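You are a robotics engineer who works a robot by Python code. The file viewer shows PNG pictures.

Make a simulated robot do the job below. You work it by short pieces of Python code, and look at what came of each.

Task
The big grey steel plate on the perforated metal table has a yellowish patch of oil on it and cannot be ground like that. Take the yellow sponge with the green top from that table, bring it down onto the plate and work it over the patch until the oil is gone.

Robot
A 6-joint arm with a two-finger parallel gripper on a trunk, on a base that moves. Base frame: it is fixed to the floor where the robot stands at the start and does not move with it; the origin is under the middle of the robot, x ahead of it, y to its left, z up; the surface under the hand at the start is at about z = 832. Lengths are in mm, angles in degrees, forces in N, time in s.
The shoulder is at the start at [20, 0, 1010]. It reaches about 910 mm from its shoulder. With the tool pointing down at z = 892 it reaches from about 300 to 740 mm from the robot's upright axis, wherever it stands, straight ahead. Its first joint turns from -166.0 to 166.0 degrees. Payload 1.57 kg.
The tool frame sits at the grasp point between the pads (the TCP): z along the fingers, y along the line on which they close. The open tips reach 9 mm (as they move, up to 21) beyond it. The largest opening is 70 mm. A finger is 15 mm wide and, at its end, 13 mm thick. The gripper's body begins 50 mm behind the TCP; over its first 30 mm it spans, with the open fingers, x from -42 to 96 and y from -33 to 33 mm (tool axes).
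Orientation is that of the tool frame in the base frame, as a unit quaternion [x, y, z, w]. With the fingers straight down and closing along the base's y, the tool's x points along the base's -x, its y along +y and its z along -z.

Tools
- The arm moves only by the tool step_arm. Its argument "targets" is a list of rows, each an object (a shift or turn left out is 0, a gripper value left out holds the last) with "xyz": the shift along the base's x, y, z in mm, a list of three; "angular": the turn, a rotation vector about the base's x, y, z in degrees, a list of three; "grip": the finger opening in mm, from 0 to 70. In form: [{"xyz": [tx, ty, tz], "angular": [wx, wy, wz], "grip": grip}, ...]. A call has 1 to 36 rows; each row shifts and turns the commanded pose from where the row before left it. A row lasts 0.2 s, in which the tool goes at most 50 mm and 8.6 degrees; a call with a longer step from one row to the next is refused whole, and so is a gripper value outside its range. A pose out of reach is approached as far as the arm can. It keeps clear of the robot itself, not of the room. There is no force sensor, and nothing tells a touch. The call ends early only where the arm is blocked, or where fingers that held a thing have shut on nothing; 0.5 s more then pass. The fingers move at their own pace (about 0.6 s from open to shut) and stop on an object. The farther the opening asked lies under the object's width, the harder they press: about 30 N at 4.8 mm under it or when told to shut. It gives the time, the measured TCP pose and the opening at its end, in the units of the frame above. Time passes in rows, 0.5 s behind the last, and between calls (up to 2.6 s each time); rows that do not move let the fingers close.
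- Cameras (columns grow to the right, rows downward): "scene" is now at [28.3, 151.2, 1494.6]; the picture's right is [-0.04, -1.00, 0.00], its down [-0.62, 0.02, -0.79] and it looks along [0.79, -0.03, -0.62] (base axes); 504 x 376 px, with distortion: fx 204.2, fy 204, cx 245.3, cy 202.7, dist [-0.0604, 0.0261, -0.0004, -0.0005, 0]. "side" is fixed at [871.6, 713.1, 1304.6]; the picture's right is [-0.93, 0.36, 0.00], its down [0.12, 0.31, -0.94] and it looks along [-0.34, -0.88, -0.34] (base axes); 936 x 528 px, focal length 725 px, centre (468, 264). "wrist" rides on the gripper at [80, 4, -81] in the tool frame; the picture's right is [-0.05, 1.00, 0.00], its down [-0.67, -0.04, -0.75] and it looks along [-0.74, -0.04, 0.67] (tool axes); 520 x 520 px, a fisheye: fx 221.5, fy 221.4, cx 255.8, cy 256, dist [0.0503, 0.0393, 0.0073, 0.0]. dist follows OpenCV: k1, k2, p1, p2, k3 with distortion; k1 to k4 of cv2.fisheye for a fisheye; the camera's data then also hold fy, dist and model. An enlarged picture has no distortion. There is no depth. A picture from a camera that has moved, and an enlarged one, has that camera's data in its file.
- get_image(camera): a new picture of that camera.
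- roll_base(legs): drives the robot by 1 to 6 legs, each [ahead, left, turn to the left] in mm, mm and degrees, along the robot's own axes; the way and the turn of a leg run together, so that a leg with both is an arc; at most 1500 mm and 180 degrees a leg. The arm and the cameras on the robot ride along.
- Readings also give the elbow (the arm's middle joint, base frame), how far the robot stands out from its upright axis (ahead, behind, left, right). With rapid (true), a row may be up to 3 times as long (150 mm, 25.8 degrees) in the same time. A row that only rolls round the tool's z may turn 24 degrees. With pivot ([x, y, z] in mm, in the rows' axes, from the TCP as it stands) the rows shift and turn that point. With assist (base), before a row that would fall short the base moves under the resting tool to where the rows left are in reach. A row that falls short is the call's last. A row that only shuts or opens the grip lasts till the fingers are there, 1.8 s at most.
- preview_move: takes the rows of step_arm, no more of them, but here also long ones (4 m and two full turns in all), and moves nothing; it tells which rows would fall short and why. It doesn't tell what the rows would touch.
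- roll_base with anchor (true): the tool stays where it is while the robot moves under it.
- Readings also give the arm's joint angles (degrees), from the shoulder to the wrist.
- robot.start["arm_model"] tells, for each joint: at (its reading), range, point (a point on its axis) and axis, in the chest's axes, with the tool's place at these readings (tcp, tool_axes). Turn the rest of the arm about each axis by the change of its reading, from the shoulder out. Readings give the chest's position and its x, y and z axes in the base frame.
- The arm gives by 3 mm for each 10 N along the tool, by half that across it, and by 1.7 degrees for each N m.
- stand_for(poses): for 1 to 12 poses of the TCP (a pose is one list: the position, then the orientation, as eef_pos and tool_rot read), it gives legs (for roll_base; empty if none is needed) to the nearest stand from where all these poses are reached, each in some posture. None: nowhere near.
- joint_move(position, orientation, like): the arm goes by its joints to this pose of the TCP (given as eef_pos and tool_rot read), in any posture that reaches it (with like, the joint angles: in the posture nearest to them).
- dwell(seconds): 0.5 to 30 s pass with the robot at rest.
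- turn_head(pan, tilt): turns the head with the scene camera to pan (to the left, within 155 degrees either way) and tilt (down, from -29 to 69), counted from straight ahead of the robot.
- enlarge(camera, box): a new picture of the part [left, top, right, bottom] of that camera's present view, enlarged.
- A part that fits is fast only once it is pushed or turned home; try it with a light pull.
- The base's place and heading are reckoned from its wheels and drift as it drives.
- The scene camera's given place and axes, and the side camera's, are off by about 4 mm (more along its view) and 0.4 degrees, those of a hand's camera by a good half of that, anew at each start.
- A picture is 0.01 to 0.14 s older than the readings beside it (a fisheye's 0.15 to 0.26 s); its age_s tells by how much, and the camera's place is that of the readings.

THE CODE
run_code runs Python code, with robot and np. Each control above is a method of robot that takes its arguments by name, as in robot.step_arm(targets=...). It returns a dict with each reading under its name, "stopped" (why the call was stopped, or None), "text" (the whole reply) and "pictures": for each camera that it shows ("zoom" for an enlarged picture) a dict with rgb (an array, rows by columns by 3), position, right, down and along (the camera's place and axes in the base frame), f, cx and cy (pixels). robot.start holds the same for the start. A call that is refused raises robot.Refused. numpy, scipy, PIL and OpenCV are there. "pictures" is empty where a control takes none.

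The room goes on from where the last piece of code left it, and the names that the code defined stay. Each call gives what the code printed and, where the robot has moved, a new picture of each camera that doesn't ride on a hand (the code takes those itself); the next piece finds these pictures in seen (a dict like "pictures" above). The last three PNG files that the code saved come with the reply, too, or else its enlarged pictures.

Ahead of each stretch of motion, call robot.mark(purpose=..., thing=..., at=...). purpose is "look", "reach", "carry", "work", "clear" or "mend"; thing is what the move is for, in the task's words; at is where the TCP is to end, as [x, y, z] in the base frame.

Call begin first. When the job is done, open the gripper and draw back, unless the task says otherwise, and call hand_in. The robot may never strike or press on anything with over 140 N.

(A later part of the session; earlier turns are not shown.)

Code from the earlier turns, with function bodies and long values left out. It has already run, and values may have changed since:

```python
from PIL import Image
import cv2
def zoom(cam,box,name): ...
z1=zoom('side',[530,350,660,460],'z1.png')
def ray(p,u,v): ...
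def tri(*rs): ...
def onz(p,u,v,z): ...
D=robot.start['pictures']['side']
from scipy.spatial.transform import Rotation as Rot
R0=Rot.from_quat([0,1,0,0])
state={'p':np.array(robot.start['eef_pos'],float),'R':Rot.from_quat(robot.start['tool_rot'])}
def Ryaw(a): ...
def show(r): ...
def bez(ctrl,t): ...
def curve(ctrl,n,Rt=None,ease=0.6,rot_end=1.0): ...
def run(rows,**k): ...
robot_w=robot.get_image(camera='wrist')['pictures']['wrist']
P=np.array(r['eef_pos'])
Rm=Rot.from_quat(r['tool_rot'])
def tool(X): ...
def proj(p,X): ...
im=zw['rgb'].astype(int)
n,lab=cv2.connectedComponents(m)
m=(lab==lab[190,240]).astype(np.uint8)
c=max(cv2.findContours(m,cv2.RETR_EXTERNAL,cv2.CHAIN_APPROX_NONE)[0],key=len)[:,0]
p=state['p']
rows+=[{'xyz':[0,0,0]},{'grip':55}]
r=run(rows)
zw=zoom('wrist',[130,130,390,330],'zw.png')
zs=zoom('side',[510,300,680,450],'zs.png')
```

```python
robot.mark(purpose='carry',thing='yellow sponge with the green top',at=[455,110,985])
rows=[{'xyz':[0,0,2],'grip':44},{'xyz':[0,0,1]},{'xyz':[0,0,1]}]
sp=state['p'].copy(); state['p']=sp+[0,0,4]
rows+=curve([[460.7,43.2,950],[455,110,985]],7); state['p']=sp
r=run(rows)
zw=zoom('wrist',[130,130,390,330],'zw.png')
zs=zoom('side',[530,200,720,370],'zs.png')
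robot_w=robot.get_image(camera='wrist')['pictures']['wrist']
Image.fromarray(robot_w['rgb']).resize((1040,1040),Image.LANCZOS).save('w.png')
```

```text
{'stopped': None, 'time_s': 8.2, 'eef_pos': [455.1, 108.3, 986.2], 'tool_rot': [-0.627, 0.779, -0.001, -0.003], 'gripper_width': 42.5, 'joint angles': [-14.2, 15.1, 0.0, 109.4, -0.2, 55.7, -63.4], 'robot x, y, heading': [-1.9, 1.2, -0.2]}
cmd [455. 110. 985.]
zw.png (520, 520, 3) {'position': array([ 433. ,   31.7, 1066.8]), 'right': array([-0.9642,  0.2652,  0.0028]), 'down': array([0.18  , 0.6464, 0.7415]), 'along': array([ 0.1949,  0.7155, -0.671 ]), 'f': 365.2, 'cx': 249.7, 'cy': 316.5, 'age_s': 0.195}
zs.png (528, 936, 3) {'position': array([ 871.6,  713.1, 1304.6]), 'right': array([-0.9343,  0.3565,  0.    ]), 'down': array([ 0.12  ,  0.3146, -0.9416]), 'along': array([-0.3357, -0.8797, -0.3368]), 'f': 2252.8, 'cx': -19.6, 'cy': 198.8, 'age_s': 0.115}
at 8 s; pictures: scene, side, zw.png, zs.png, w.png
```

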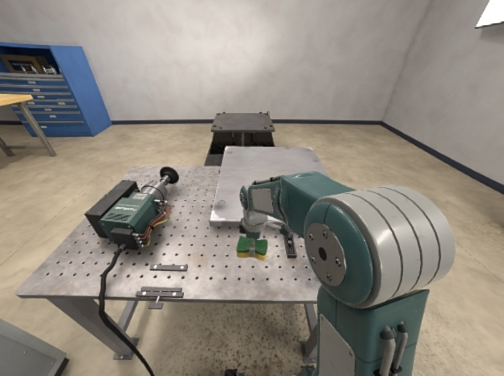

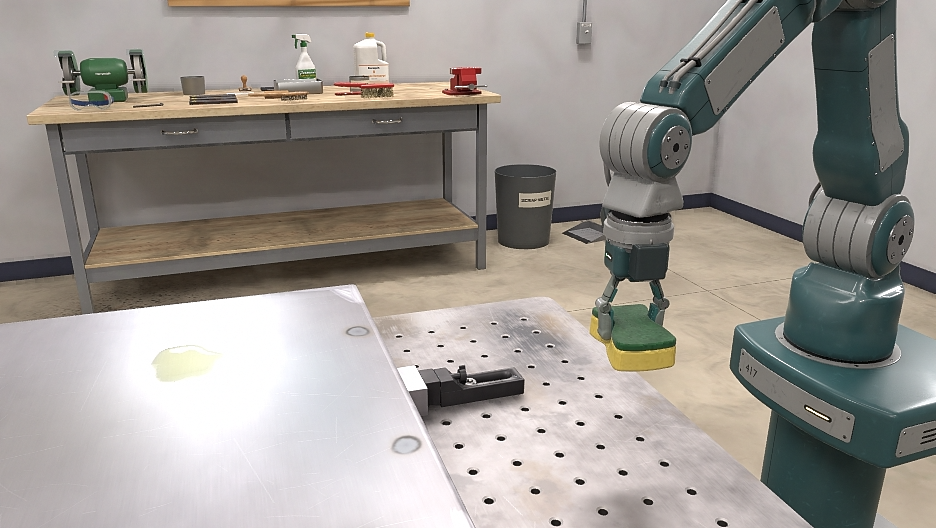

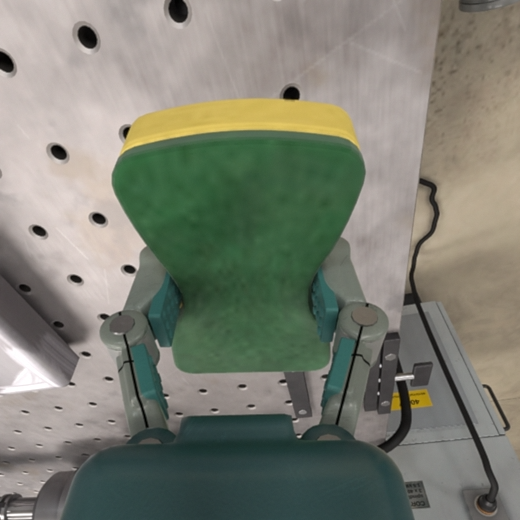

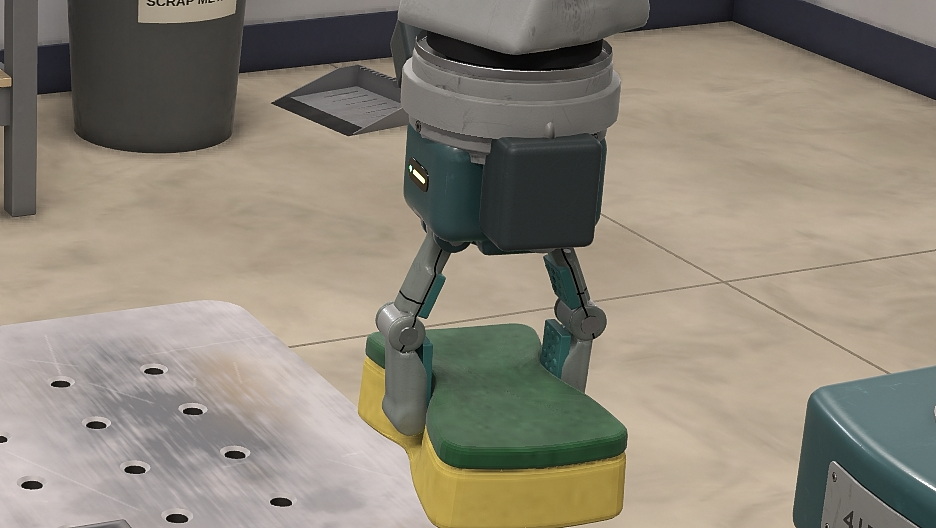

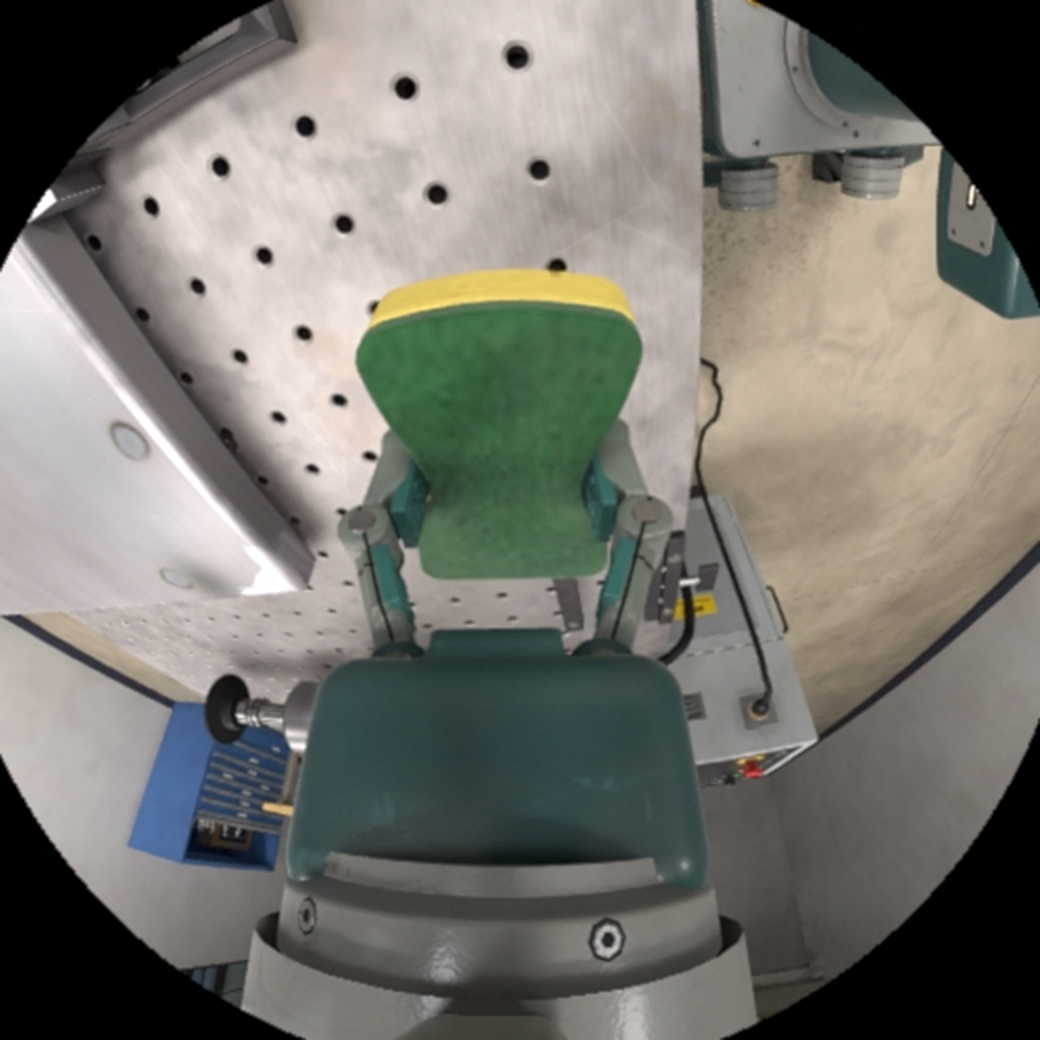

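```python
robot.mark(purpose='carry',thing='yellow sponge with the green top',at=[908,-171,915])
r=robot.roll_base(legs=[[-20,-665,0]]); show(r); print(r['text'])
robot_w=robot.get_image(camera='wrist')['pictures']['wrist']
Image.fromarray(robot_w['rgb']).resize((1040,1040),Image.LANCZOS).save('w.png')
S2=robot.get_image(camera='scene')['pictures']['scene']
Image.fromarray(S2['rgb']).resize((1512,1128),Image.LANCZOS).save('s.png')
```

```text
{'stopped': None, 'time_s': 11.9, 'eef_pos': [441.0, -557.2, 985.3], 'tool_rot': [-0.633, 0.774, 0.0, -0.002], 'gripper_width': 42.5, 'joint angles': [-14.2, 15.1, 0.0, 109.4, -0.1, 55.7, -63.4], 'robot x, y, heading': [-15.4, -676.7, 0.9]}
time_s: 11.9
eef_pos: [441.0, -557.2, 985.3]
tool_rot: [-0.633, 0.774, 0.0, -0.002]
gripper_width: 42.5
joint angles: [-14.2, 15.1, 0.0, 109.4, -0.1, 55.7, -63.4]
elbow: [134.5, -641.6, 1348.7]
robot x, y, heading: [-15.4, -676.7, 0.9]
stands out: [508.0, 330.0, 296.0, 295.0]
chest position: [-10.5, -673.0, 1008.9]
chest axes: [[0.9999, 0.0152, -0.0011], [-0.0152, 0.9999, -0.0006], [0.0011, 0.0006, 1.0]]
head pan, tilt: [-2.1, 38.1]
at 12 s; pictures: scene, side, w.png, s.png
```

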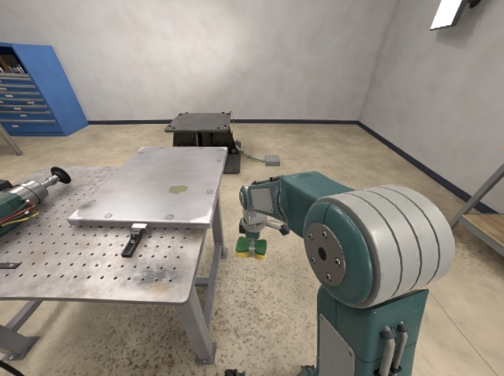

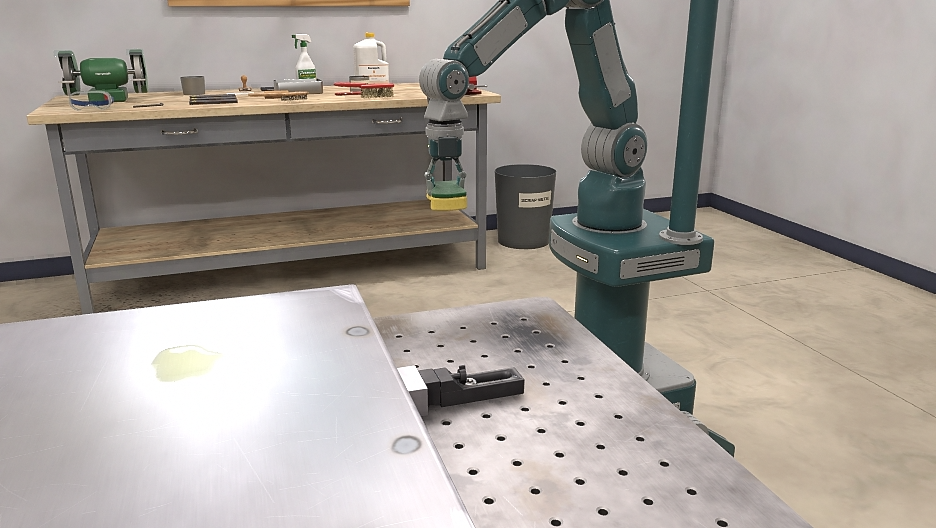

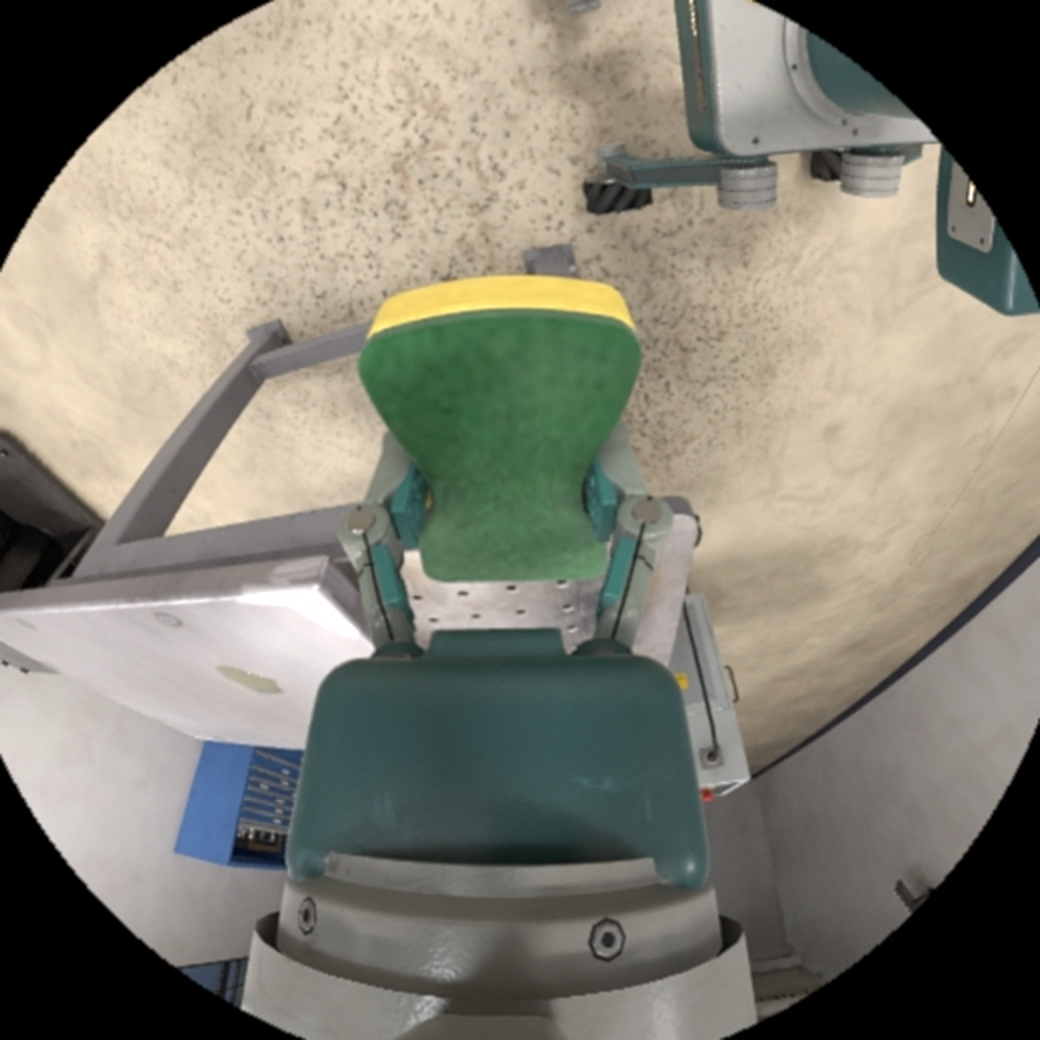

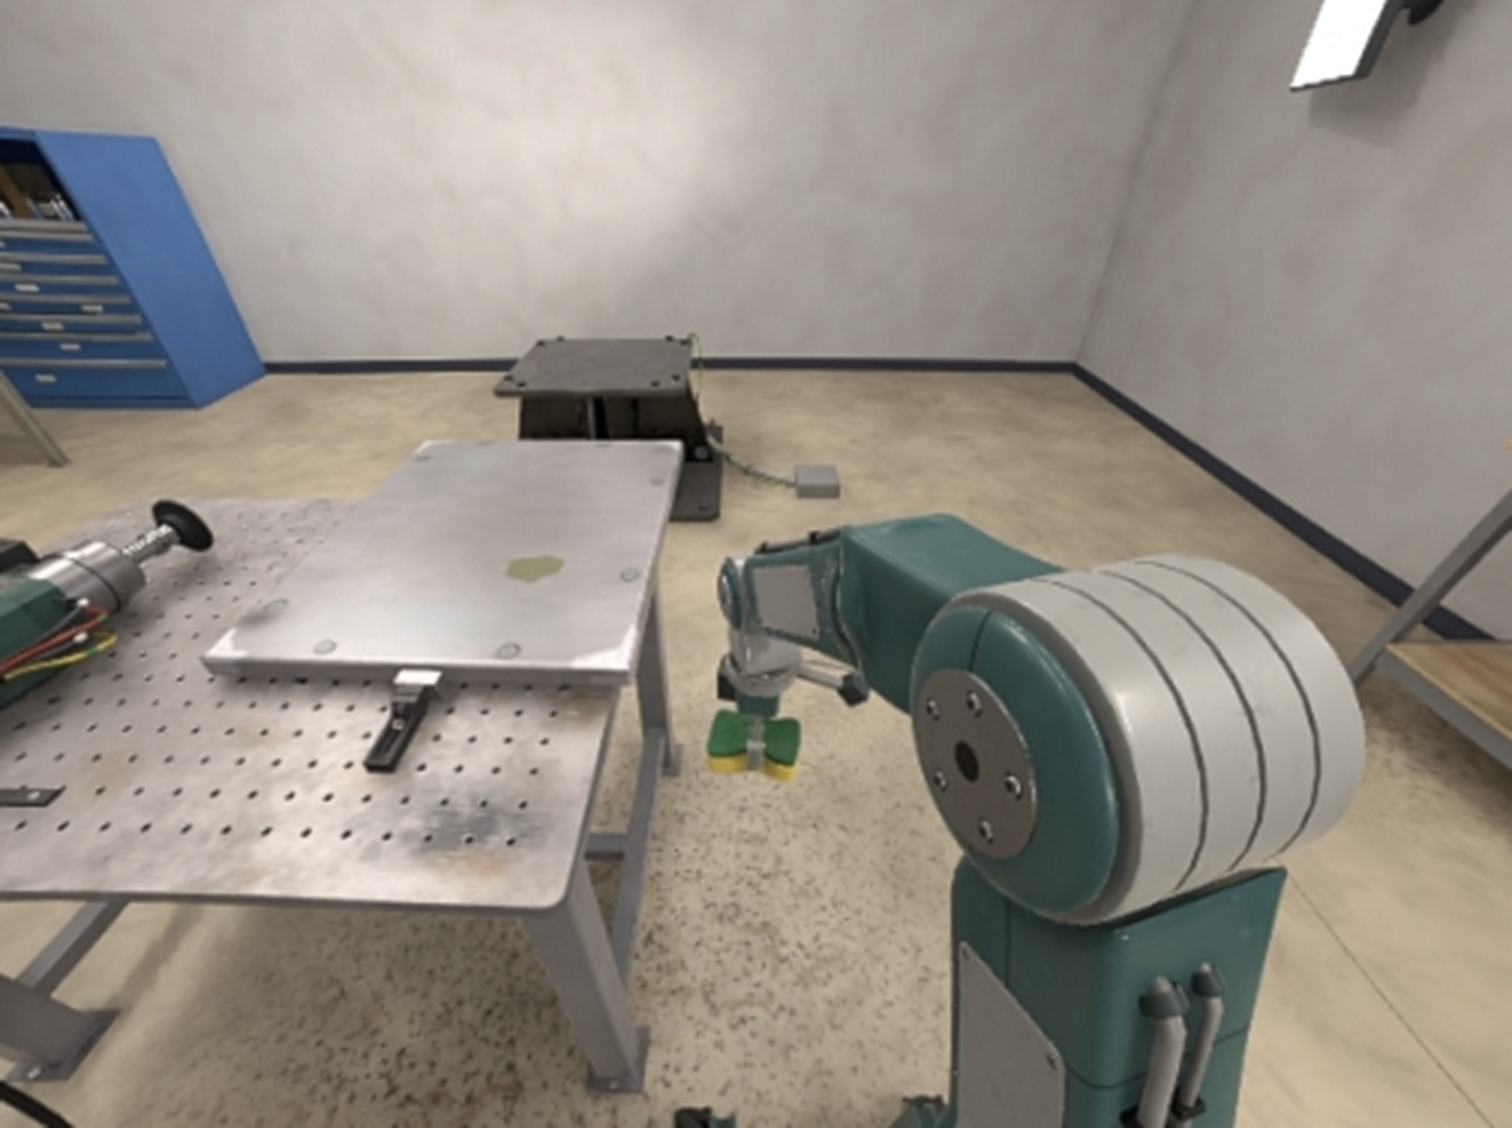

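```python
print('weldA',onz(S2,510/3,650/3,884.6),'(691,-183)','weldB',onz(S2,325/3,647/3,884.6),'(705,101)')
print('oil',onz(S2,535/3,568/3,884.6))
for uv in [(643,1092),(650,1028),(678,773),(675,1112)]: print('foot/wheel',onz(S2,uv[0]/3,uv[1]/3,0).round(0))
print('wheel',onz(S2,675/3,1112/3,80).round(0))
print('plate corner',onz(S2,630/3,665/3,884.6).round(0), onz(S2,682/3,443/3,884.6).round(0))
print('wrist: foot',onz(robot_w,523/2,249/2,0).round(0),onz(robot_w,572/2,244/2,0).round(0),'wheel',onz(robot_w,615/2,211/2,100).round(0),'hub',onz(robot_w,748/2,208/2,300).round(0),'chest',onz(robot_w,1010/2,313/2,842).round(0))
```

```text
weldA [ 696.06711691 -199.87916357  884.6       ] (691,-183) weldB [707.29394136  87.56207193 884.6       ] (705,101)
oil [ 912.65021511 -186.24513284  884.6       ]
foot/wheel [ 354. -345.    0.]
foot/wheel [ 467. -350.    0.]
foot/wheel [1131. -376.    0.]
foot/wheel [ 320. -411.    0.]
wheel [ 304. -417.   80.]
plate corner [ 661. -383.  885.] [1454. -420.  885.]
wrist: foot [ 459. -360.    0.] [ 347. -345.    0.] wheel [ 255. -423.  100.] hub [  63. -440.  300.] chest [ 111. -500.  842.]
at 12 s; pictures: none, as the robot has not moved
```

```python
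robot.mark(purpose='carry',thing='yellow sponge with the green top',at=[912,-187,915])
r=robot.roll_base(legs=[[515,0,0]]); print(r['text'])
S3=robot.get_image(camera='scene')['pictures']['scene']
Image.fromarray(S3['rgb']).resize((1512,1128),Image.LANCZOS).save('s.png')
za=zoom('scene',[20,190,200,370],'za.png')
Image.fromarray(za['rgb']).resize((1008,752),Image.LANCZOS).save('za.png')
u,v=proj(D,r['eef_pos']); zs=zoom('side',[int(u-70),int(v-45),int(u+70),int(v+45)],'zs.png')
```

```text
time_s: 15.0
eef_pos: [968.5, -544.4, 987.5]
tool_rot: [-0.637, 0.771, 0.0, -0.003]
gripper_width: 42.5
joint angles: [-14.2, 15.0, 0.0, 109.4, -0.1, 55.8, -63.4]
elbow: [665.6, -628.6, 1348.1]
robot x, y, heading: [516.3, -665.6, 1.4]
stands out: [508.0, 354.0, 296.0, 295.0]
chest position: [518.3, -665.7, 1009.7]
chest axes: [[0.9997, 0.0247, -0.0011], [-0.0247, 0.9997, -0.0011], [0.0011, 0.0011, 1.0]]
head pan, tilt: [-2.1, 38.1]
za.png (376, 504, 3) {'position': array([ 542. , -513. , 1494.5]), 'right': array([-0.012 , -0.9999,  0.0011]), 'down': array([-0.6178,  0.0066, -0.7863]), 'along': array([ 0.7862, -0.0102, -0.6179]), 'f': 411.7, 'cx': 532.5, 'cy': 26.1, 'age_s': 0.103}
zs.png (528, 936, 3) {'position': array([ 871.6,  713.1, 1304.6]), 'right': array([-0.9343,  0.3565,  0.    ]), 'down': array([ 0.12  ,  0.3146, -0.9416]), 'along': array([-0.3357, -0.8797, -0.3368]), 'f': 4255.3, 'cx': 2415.7, 'cy': 574.9, 'age_s': 0.125}
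at 15 s; pictures: scene, side, s.png, za.png, zs.png
```

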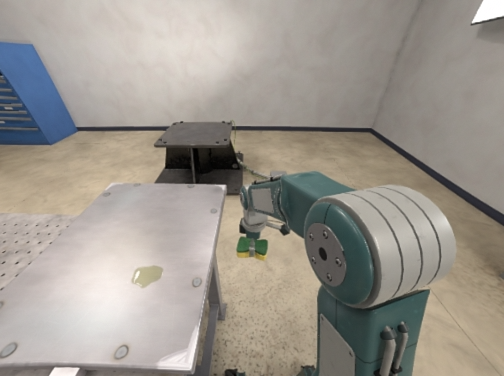

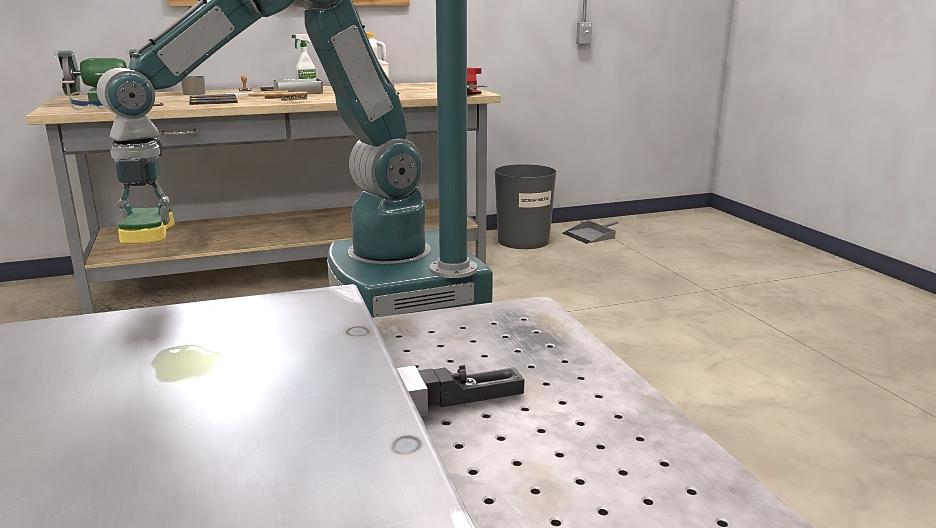

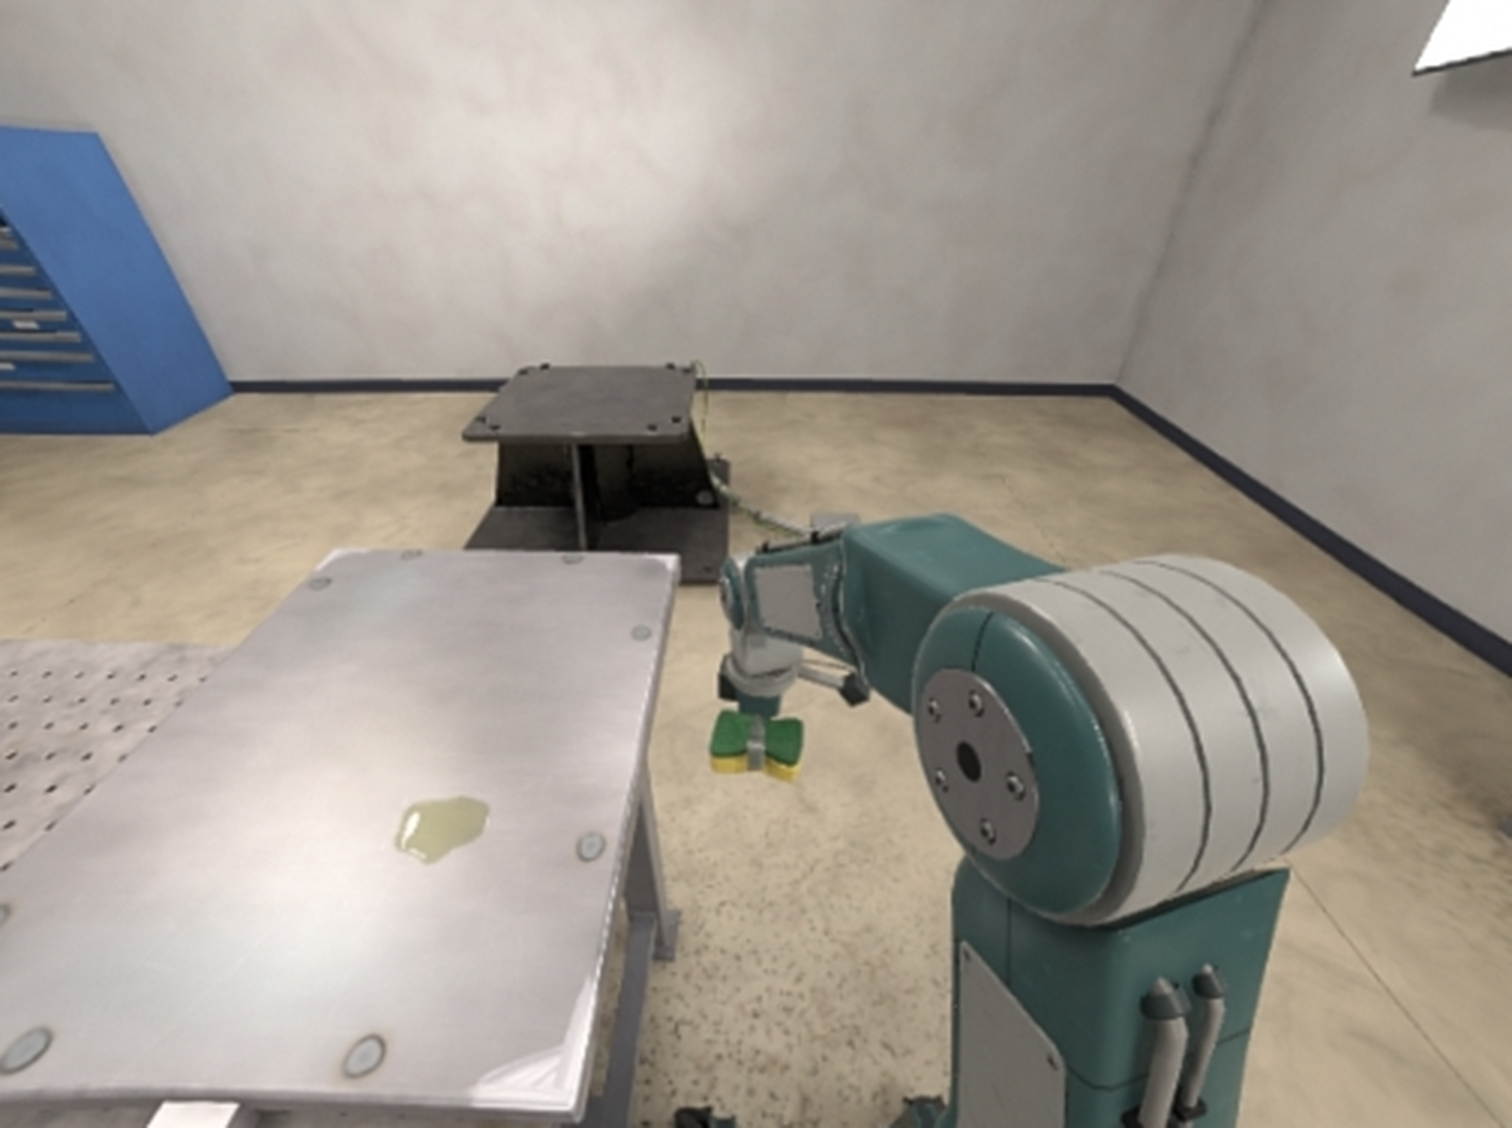

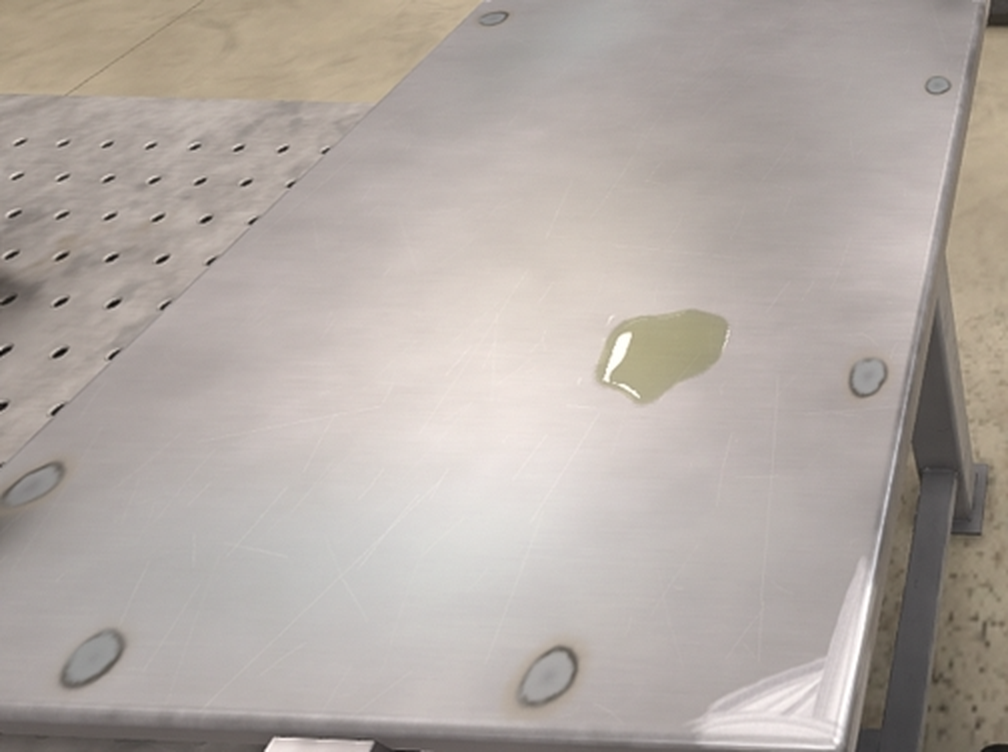

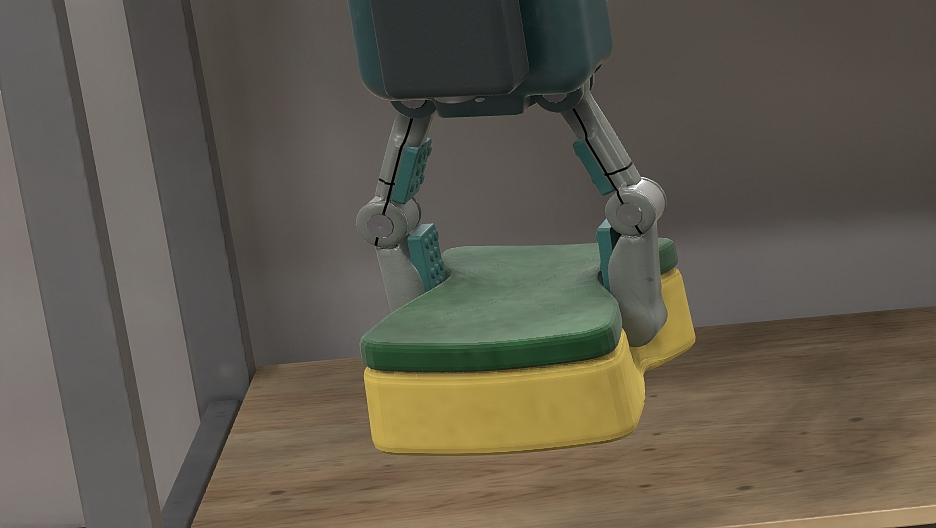

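```python
A=onz(za,548/2,676/2,884.6);B=onz(za,93/2,658/2,884.6);print(A,B)
oil2=np.array([onz(za,u/2,v/2,884.6) for u,v in [(642,404),(600,385),(597,370),(610,330),(630,318),(690,309),(720,316),(730,328),(720,360),(700,373),(672,385)]])
print(oil2.round(0)[:,:2].tolist(),oil2.min(0),oil2.max(0))
state['p']=np.array(r['eef_pos'],float); state['p'][2]=986; state['R']=Rot.from_quat(r['tool_rot'])
yaw=79.2
ux=np.array([np.cos(np.radians(yaw-90)),np.sin(np.radians(yaw-90)),0]); uy=np.array([-ux[1],ux[0],0])
C=(oil2.min(0)+oil2.max(0))/2; print(C,((oil2-C)@ux).round(),((oil2-C)@uy).round())
pts=[state['p'],C-70*ux-25*uy+[0,0,23],C+75*ux-25*uy+[0,0,23],C+75*ux+30*uy+[0,0,23],C-75*ux+30*uy+[0,0,23],np.array([600,-20,950]),np.array([470,28,900]),np.array([470,28,858])]
print(robot.preview_move(targets=[{'xyz':(b-a).tolist()} for a,b in zip(pts[:-1],pts[1:])])['text'])
```

```text
[ 705.58734925 -200.27501276  884.6       ] [718.1060781   85.34367763 884.6       ]
[[880.0, -189.0], [896.0, -150.0], [909.0, -142.0], [945.0, -137.0], [957.0, -149.0], [965.0, -197.0], [958.0, -225.0], [946.0, -237.0], [917.0, -238.0], [905.0, -226.0], [895.0, -207.0]] [ 879.66893058 -238.08494529  884.6       ] [ 965.0077065  -137.20288469  884.6       ]
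[ 922.33831854 -187.64391499  884.6       ] [-42. -33. -22.  13.  27.  44.  42.  33.   4. -10. -23.] [-10.  32.  42.  54.  44.  -1. -30. -44. -51. -41. -24.]
every row is in reach
at 15 s; pictures: scene, side
```

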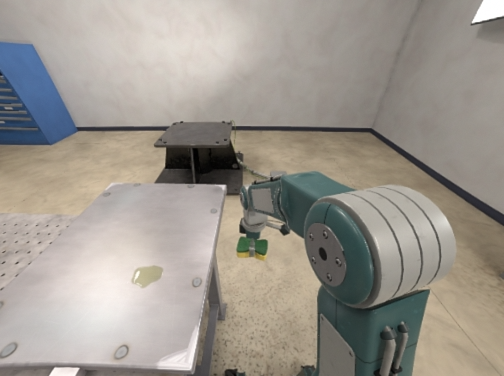

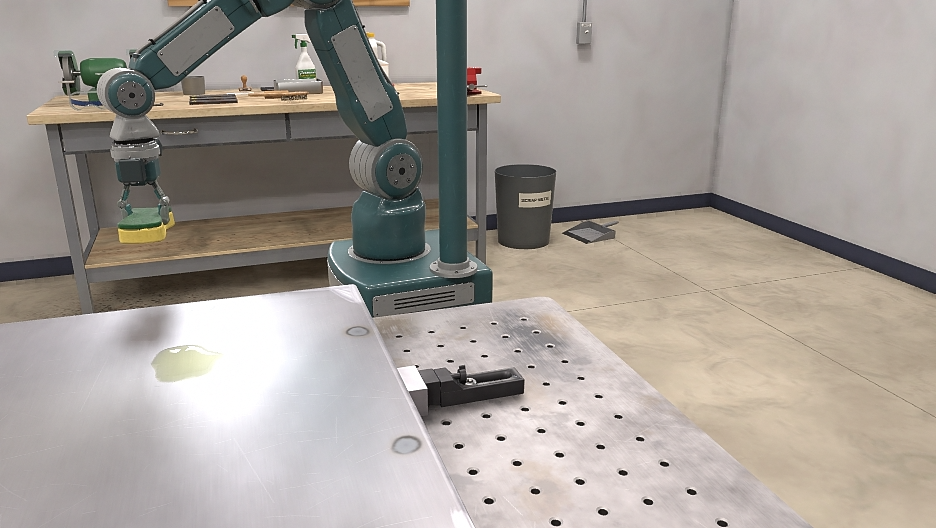

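```python
def Q(a,b,z): 
    q=C+a*ux+b*uy; q[2]=z; return q
st=Q(70,-22,908)
robot.mark(purpose='carry',thing='yellow sponge with the green top',at=st.round().tolist())
rows=curve([Q(70,-40,992),Q(70,-22,955),st],14,Ryaw(yaw),ease=0.7)
r=run(rows)
zw=zoom('wrist',[130,110,390,330],'zw.png')
zs=zoom('side',[60,290,240,400],'zs.png')
za=zoom('scene',[120,220,210,300],'za.png')
Image.fromarray(za['rgb']).resize((1008,752),Image.LANCZOS).save('za.png')
```

```text
{'stopped': None, 'time_s': 18.2, 'eef_pos': [988.0, -222.9, 910.8], 'tool_rot': [-0.637, 0.771, 0.0, 0.001], 'gripper_width': 42.6, 'joint angles': [-43.1, 47.0, 0.0, 69.4, 0.0, 63.3, -34.6], 'robot x, y, heading': [516.4, -665.7, 1.4]}
cmd [ 987.  -222.4  908. ]
zw.png (520, 520, 3) {'position': array([ 966.1, -301. ,  992.4]), 'right': array([-0.9703,  0.2418, -0.0037]), 'down': array([0.1587, 0.6481, 0.7448]), 'along': array([ 0.1825,  0.7221, -0.6672]), 'f': 353.5, 'cx': 249.8, 'cy': 339.0, 'age_s': 0.213}
zs.png (528, 936, 3) {'position': array([ 871.6,  713.1, 1304.6]), 'right': array([-0.9343,  0.3565,  0.    ]), 'down': array([ 0.12  ,  0.3146, -0.9416]), 'along': array([-0.3357, -0.8797, -0.3368]), 'f': 3481.6, 'cx': 1994.4, 'cy': -124.8, 'age_s': 0.1}
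za.png (376, 504, 3) {'position': array([ 542. , -511.4, 1494.4]), 'right': array([-0.0119, -0.9999,  0.0022]), 'down': array([-0.6178,  0.0056, -0.7863]), 'along': array([ 0.7862, -0.0108, -0.6178]), 'f': 927.5, 'cx': 624.9, 'cy': -79.1, 'age_s': 0.112}
at 18 s; pictures: scene, side, zw.png, zs.png, za.png
```

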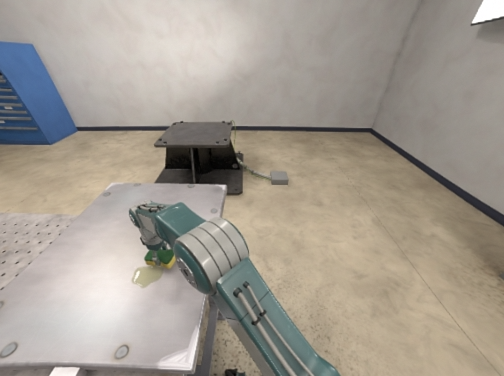

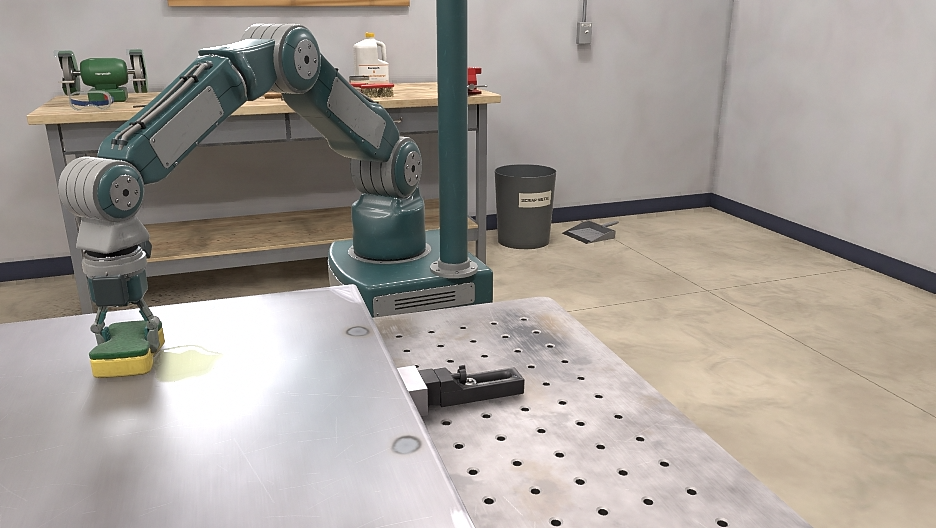

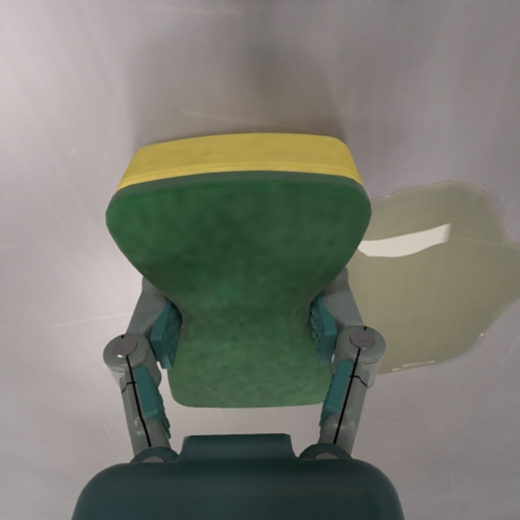

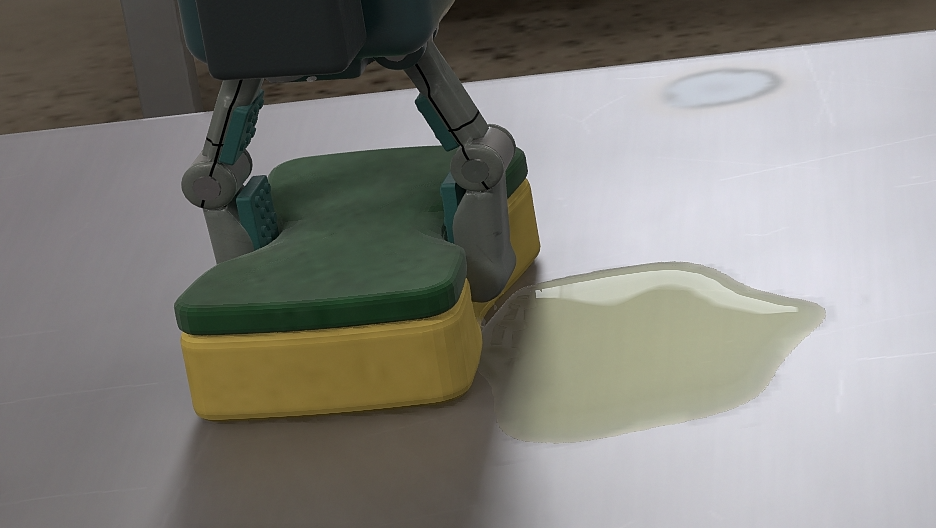

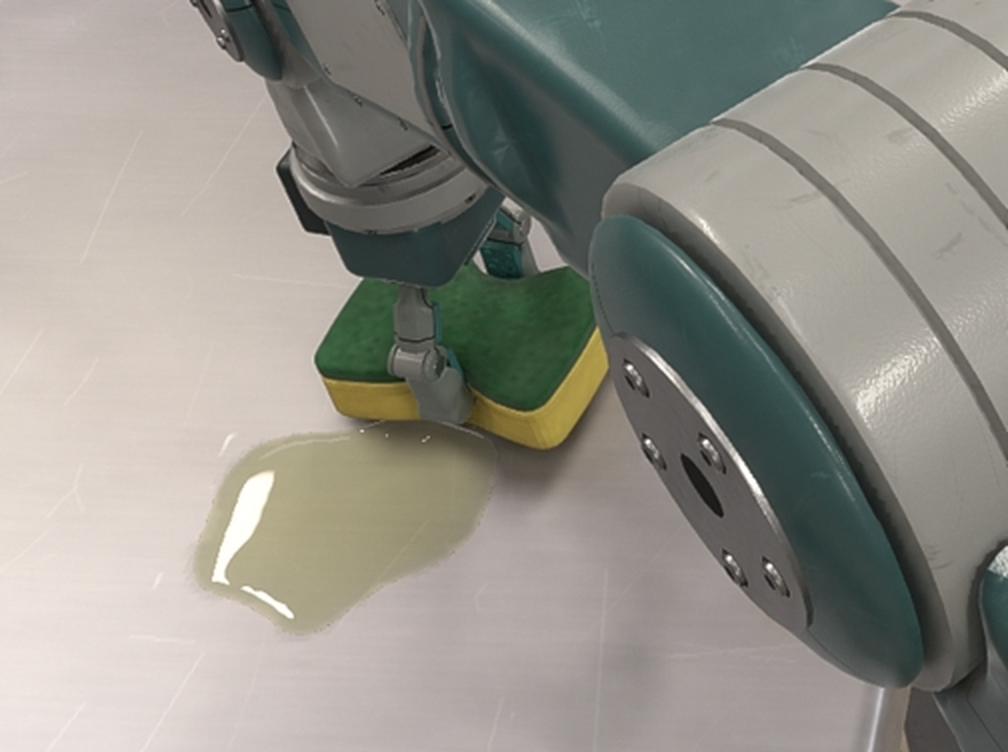

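```python
def rows_from(pts):
    P=[state['p']]+list(pts)
    return [{'xyz':(b-a).tolist()} for a,b in zip(P[:-1],P[1:])]
ZW=906
pts=[]
n=9
for i in range(1,2*n+1):
    a=70*np.cos(np.pi*i/n)
    s=np.clip((i-(n-2))/4,0,1); b=-22+47*(3*s*s-2*s**3)
    pts.append(Q(a,b,ZW))
robot.mark(purpose='work',thing='patch of oil on the steel plate',at=pts[-1].round().tolist())
r=run(rows_from(pts))
def looks():
    global zw,zs,za
    zw=zoom('wrist',[130,100,450,340],'zw.png')
    zs=zoom('side',[70,290,290,410],'zs.png')
    za=zoom('scene',[95,225,205,315],'za.png')
    Image.fromarray(za['rgb']).resize((1008,752),Image.LANCZOS).save('za.png')
looks()
```

```text
{'stopped': None, 'time_s': 22.3, 'eef_pos': [994.1, -176.0, 908.8], 'tool_rot': [-0.637, 0.771, 0.0, 0.001], 'gripper_width': 42.6, 'joint angles': [-45.4, 54.9, 0.0, 54.9, 0.2, 70.0, -32.3], 'robot x, y, heading': [516.5, -665.7, 1.4]}
cmd [ 995.8 -176.2  906. ]
zw.png (520, 520, 3) {'position': array([ 975.1, -254.5,  990.3]), 'right': array([-9.704e-01,  2.415e-01,  3.000e-04]), 'down': array([0.1609, 0.6453, 0.7467]), 'along': array([ 0.1801,  0.7247, -0.6651]), 'f': 261.5, 'cx': 188.0, 'cy': 328.6, 'age_s': 0.207}
zs.png (528, 936, 3) {'position': array([ 871.6,  713.1, 1304.6]), 'right': array([-0.9343,  0.3565,  0.    ]), 'down': array([ 0.12  ,  0.3146, -0.9416]), 'along': array([-0.3357, -0.8797, -0.3368]), 'f': 3086.0, 'cx': 1693.3, 'cy': -101.9, 'age_s': 0.127}
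za.png (376, 504, 3) {'position': array([ 541.9, -511.1, 1494.3]), 'right': array([-0.012 , -0.9999,  0.0024]), 'down': array([-0.6177,  0.0055, -0.7864]), 'along': array([ 0.7863, -0.0109, -0.6178]), 'f': 817.6, 'cx': 643.9, 'cy': -89.7, 'age_s': 0.105}
at 22 s; pictures: scene, side, zw.png, zs.png, za.png
```

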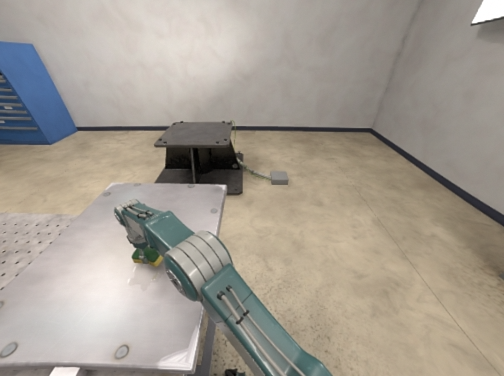

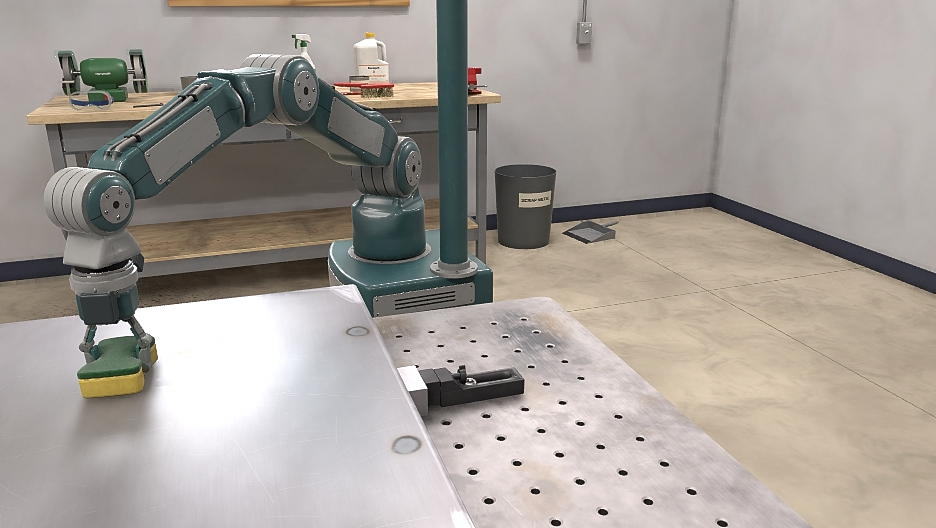

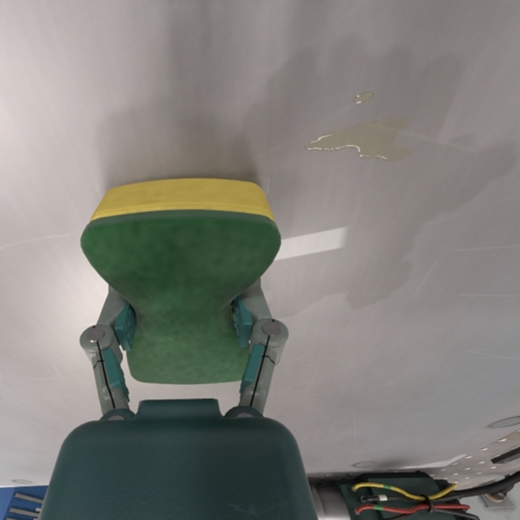

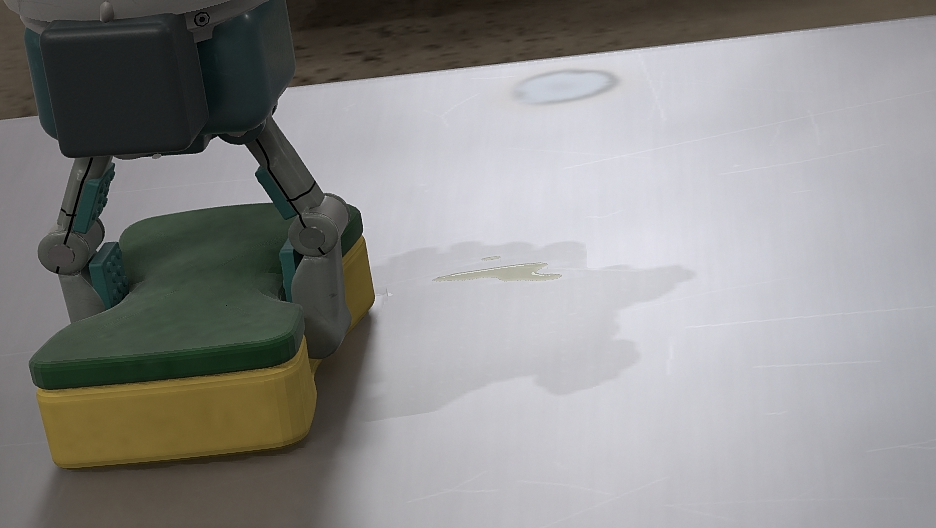

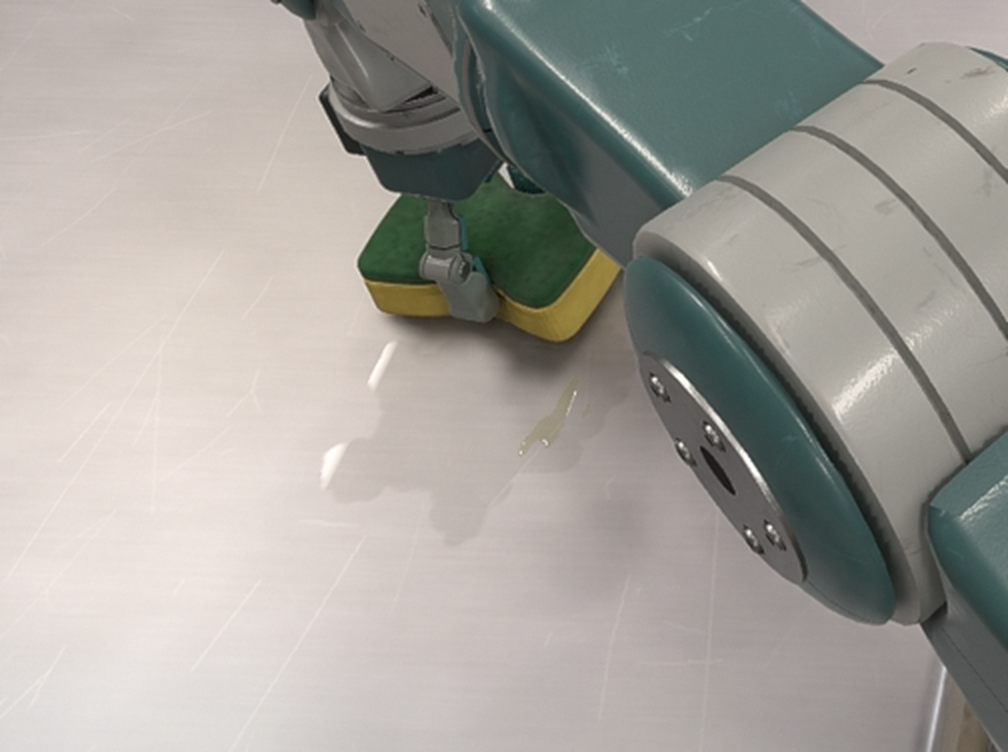

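```python
def ab(X): return (round(float((X-C)@ux)),round(float((X-C)@uy)))
print('streak',[ab(onz(zw,u,v,884.6)) for u,v in [(305,148),(410,158),(405,120),(363,97)]])
print('film',[ab(onz(zw,u,v,884.6)) for u,v in [(250,105),(300,50),(355,35),(460,60),(515,150),(410,280),(360,307),(280,318)]])
pts=[]
n=10
for i in range(1,2*n+1):
    a=(-7.5+77.5*np.cos(np.pi*i/n)) if i<=n else (2.5+87.5*np.cos(np.pi*i/n))
    s=np.clip((i-(n-2))/4,0,1); b=-30+55*(3*s*s-2*s**3)
    pts.append(Q(a,b,ZW))
pts=[Q(78,16,ZW),Q(81,-3,ZW),Q(78,-22,ZW)]+pts
robot.mark(purpose='work',thing='patch of oil on the steel plate',at=pts[-1].round().tolist())
print(robot.preview_move(targets=rows_from(pts))['text'])
r=run(rows_from(pts))
looks()
```

```text
streak [(26, -28), (-12, -23), (-4, -34), (12, -40)]
film [(46, -40), (34, -51), (19, -53), (-12, -47), (-47, -23), (-43, 32), (-26, 50), (17, 56)]
every row is in reach
{'stopped': None, 'time_s': 27.2, 'eef_pos': [1015.6, -179.3, 908.3], 'tool_rot': [-0.637, 0.771, 0.001, 0.0], 'gripper_width': 42.6, 'joint angles': [-44.0, 57.4, 0.0, 50.1, 0.2, 72.3, -33.7], 'robot x, y, heading': [516.4, -665.7, 1.4]}
cmd [1015.4 -180.   906. ]
zw.png (520, 520, 3) {'position': array([ 993.7, -257.7,  989.5]), 'right': array([-9.705e-01,  2.409e-01,  6.000e-04]), 'down': array([0.1606, 0.645 , 0.7471]), 'along': array([ 0.1796,  0.7252, -0.6647]), 'f': 261.5, 'cx': 188.0, 'cy': 328.6, 'age_s': 0.2}
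zs.png (528, 936, 3) {'position': array([ 871.6,  713.1, 1304.6]), 'right': array([-0.9343,  0.3565,  0.    ]), 'down': array([ 0.12  ,  0.3146, -0.9416]), 'along': array([-0.3357, -0.8797, -0.3368]), 'f': 3086.0, 'cx': 1693.3, 'cy': -101.9, 'age_s': 0.12}
za.png (376, 504, 3) {'position': array([ 541.9, -511.1, 1494.3]), 'right': array([-0.0119, -0.9999,  0.0024]), 'down': array([-0.6178,  0.0055, -0.7863]), 'along': array([ 0.7863, -0.0109, -0.6178]), 'f': 817.6, 'cx': 643.9, 'cy': -89.7, 'age_s': 0.098}
at 27 s; pictures: scene, side, zw.png, zs.png, za.png
```

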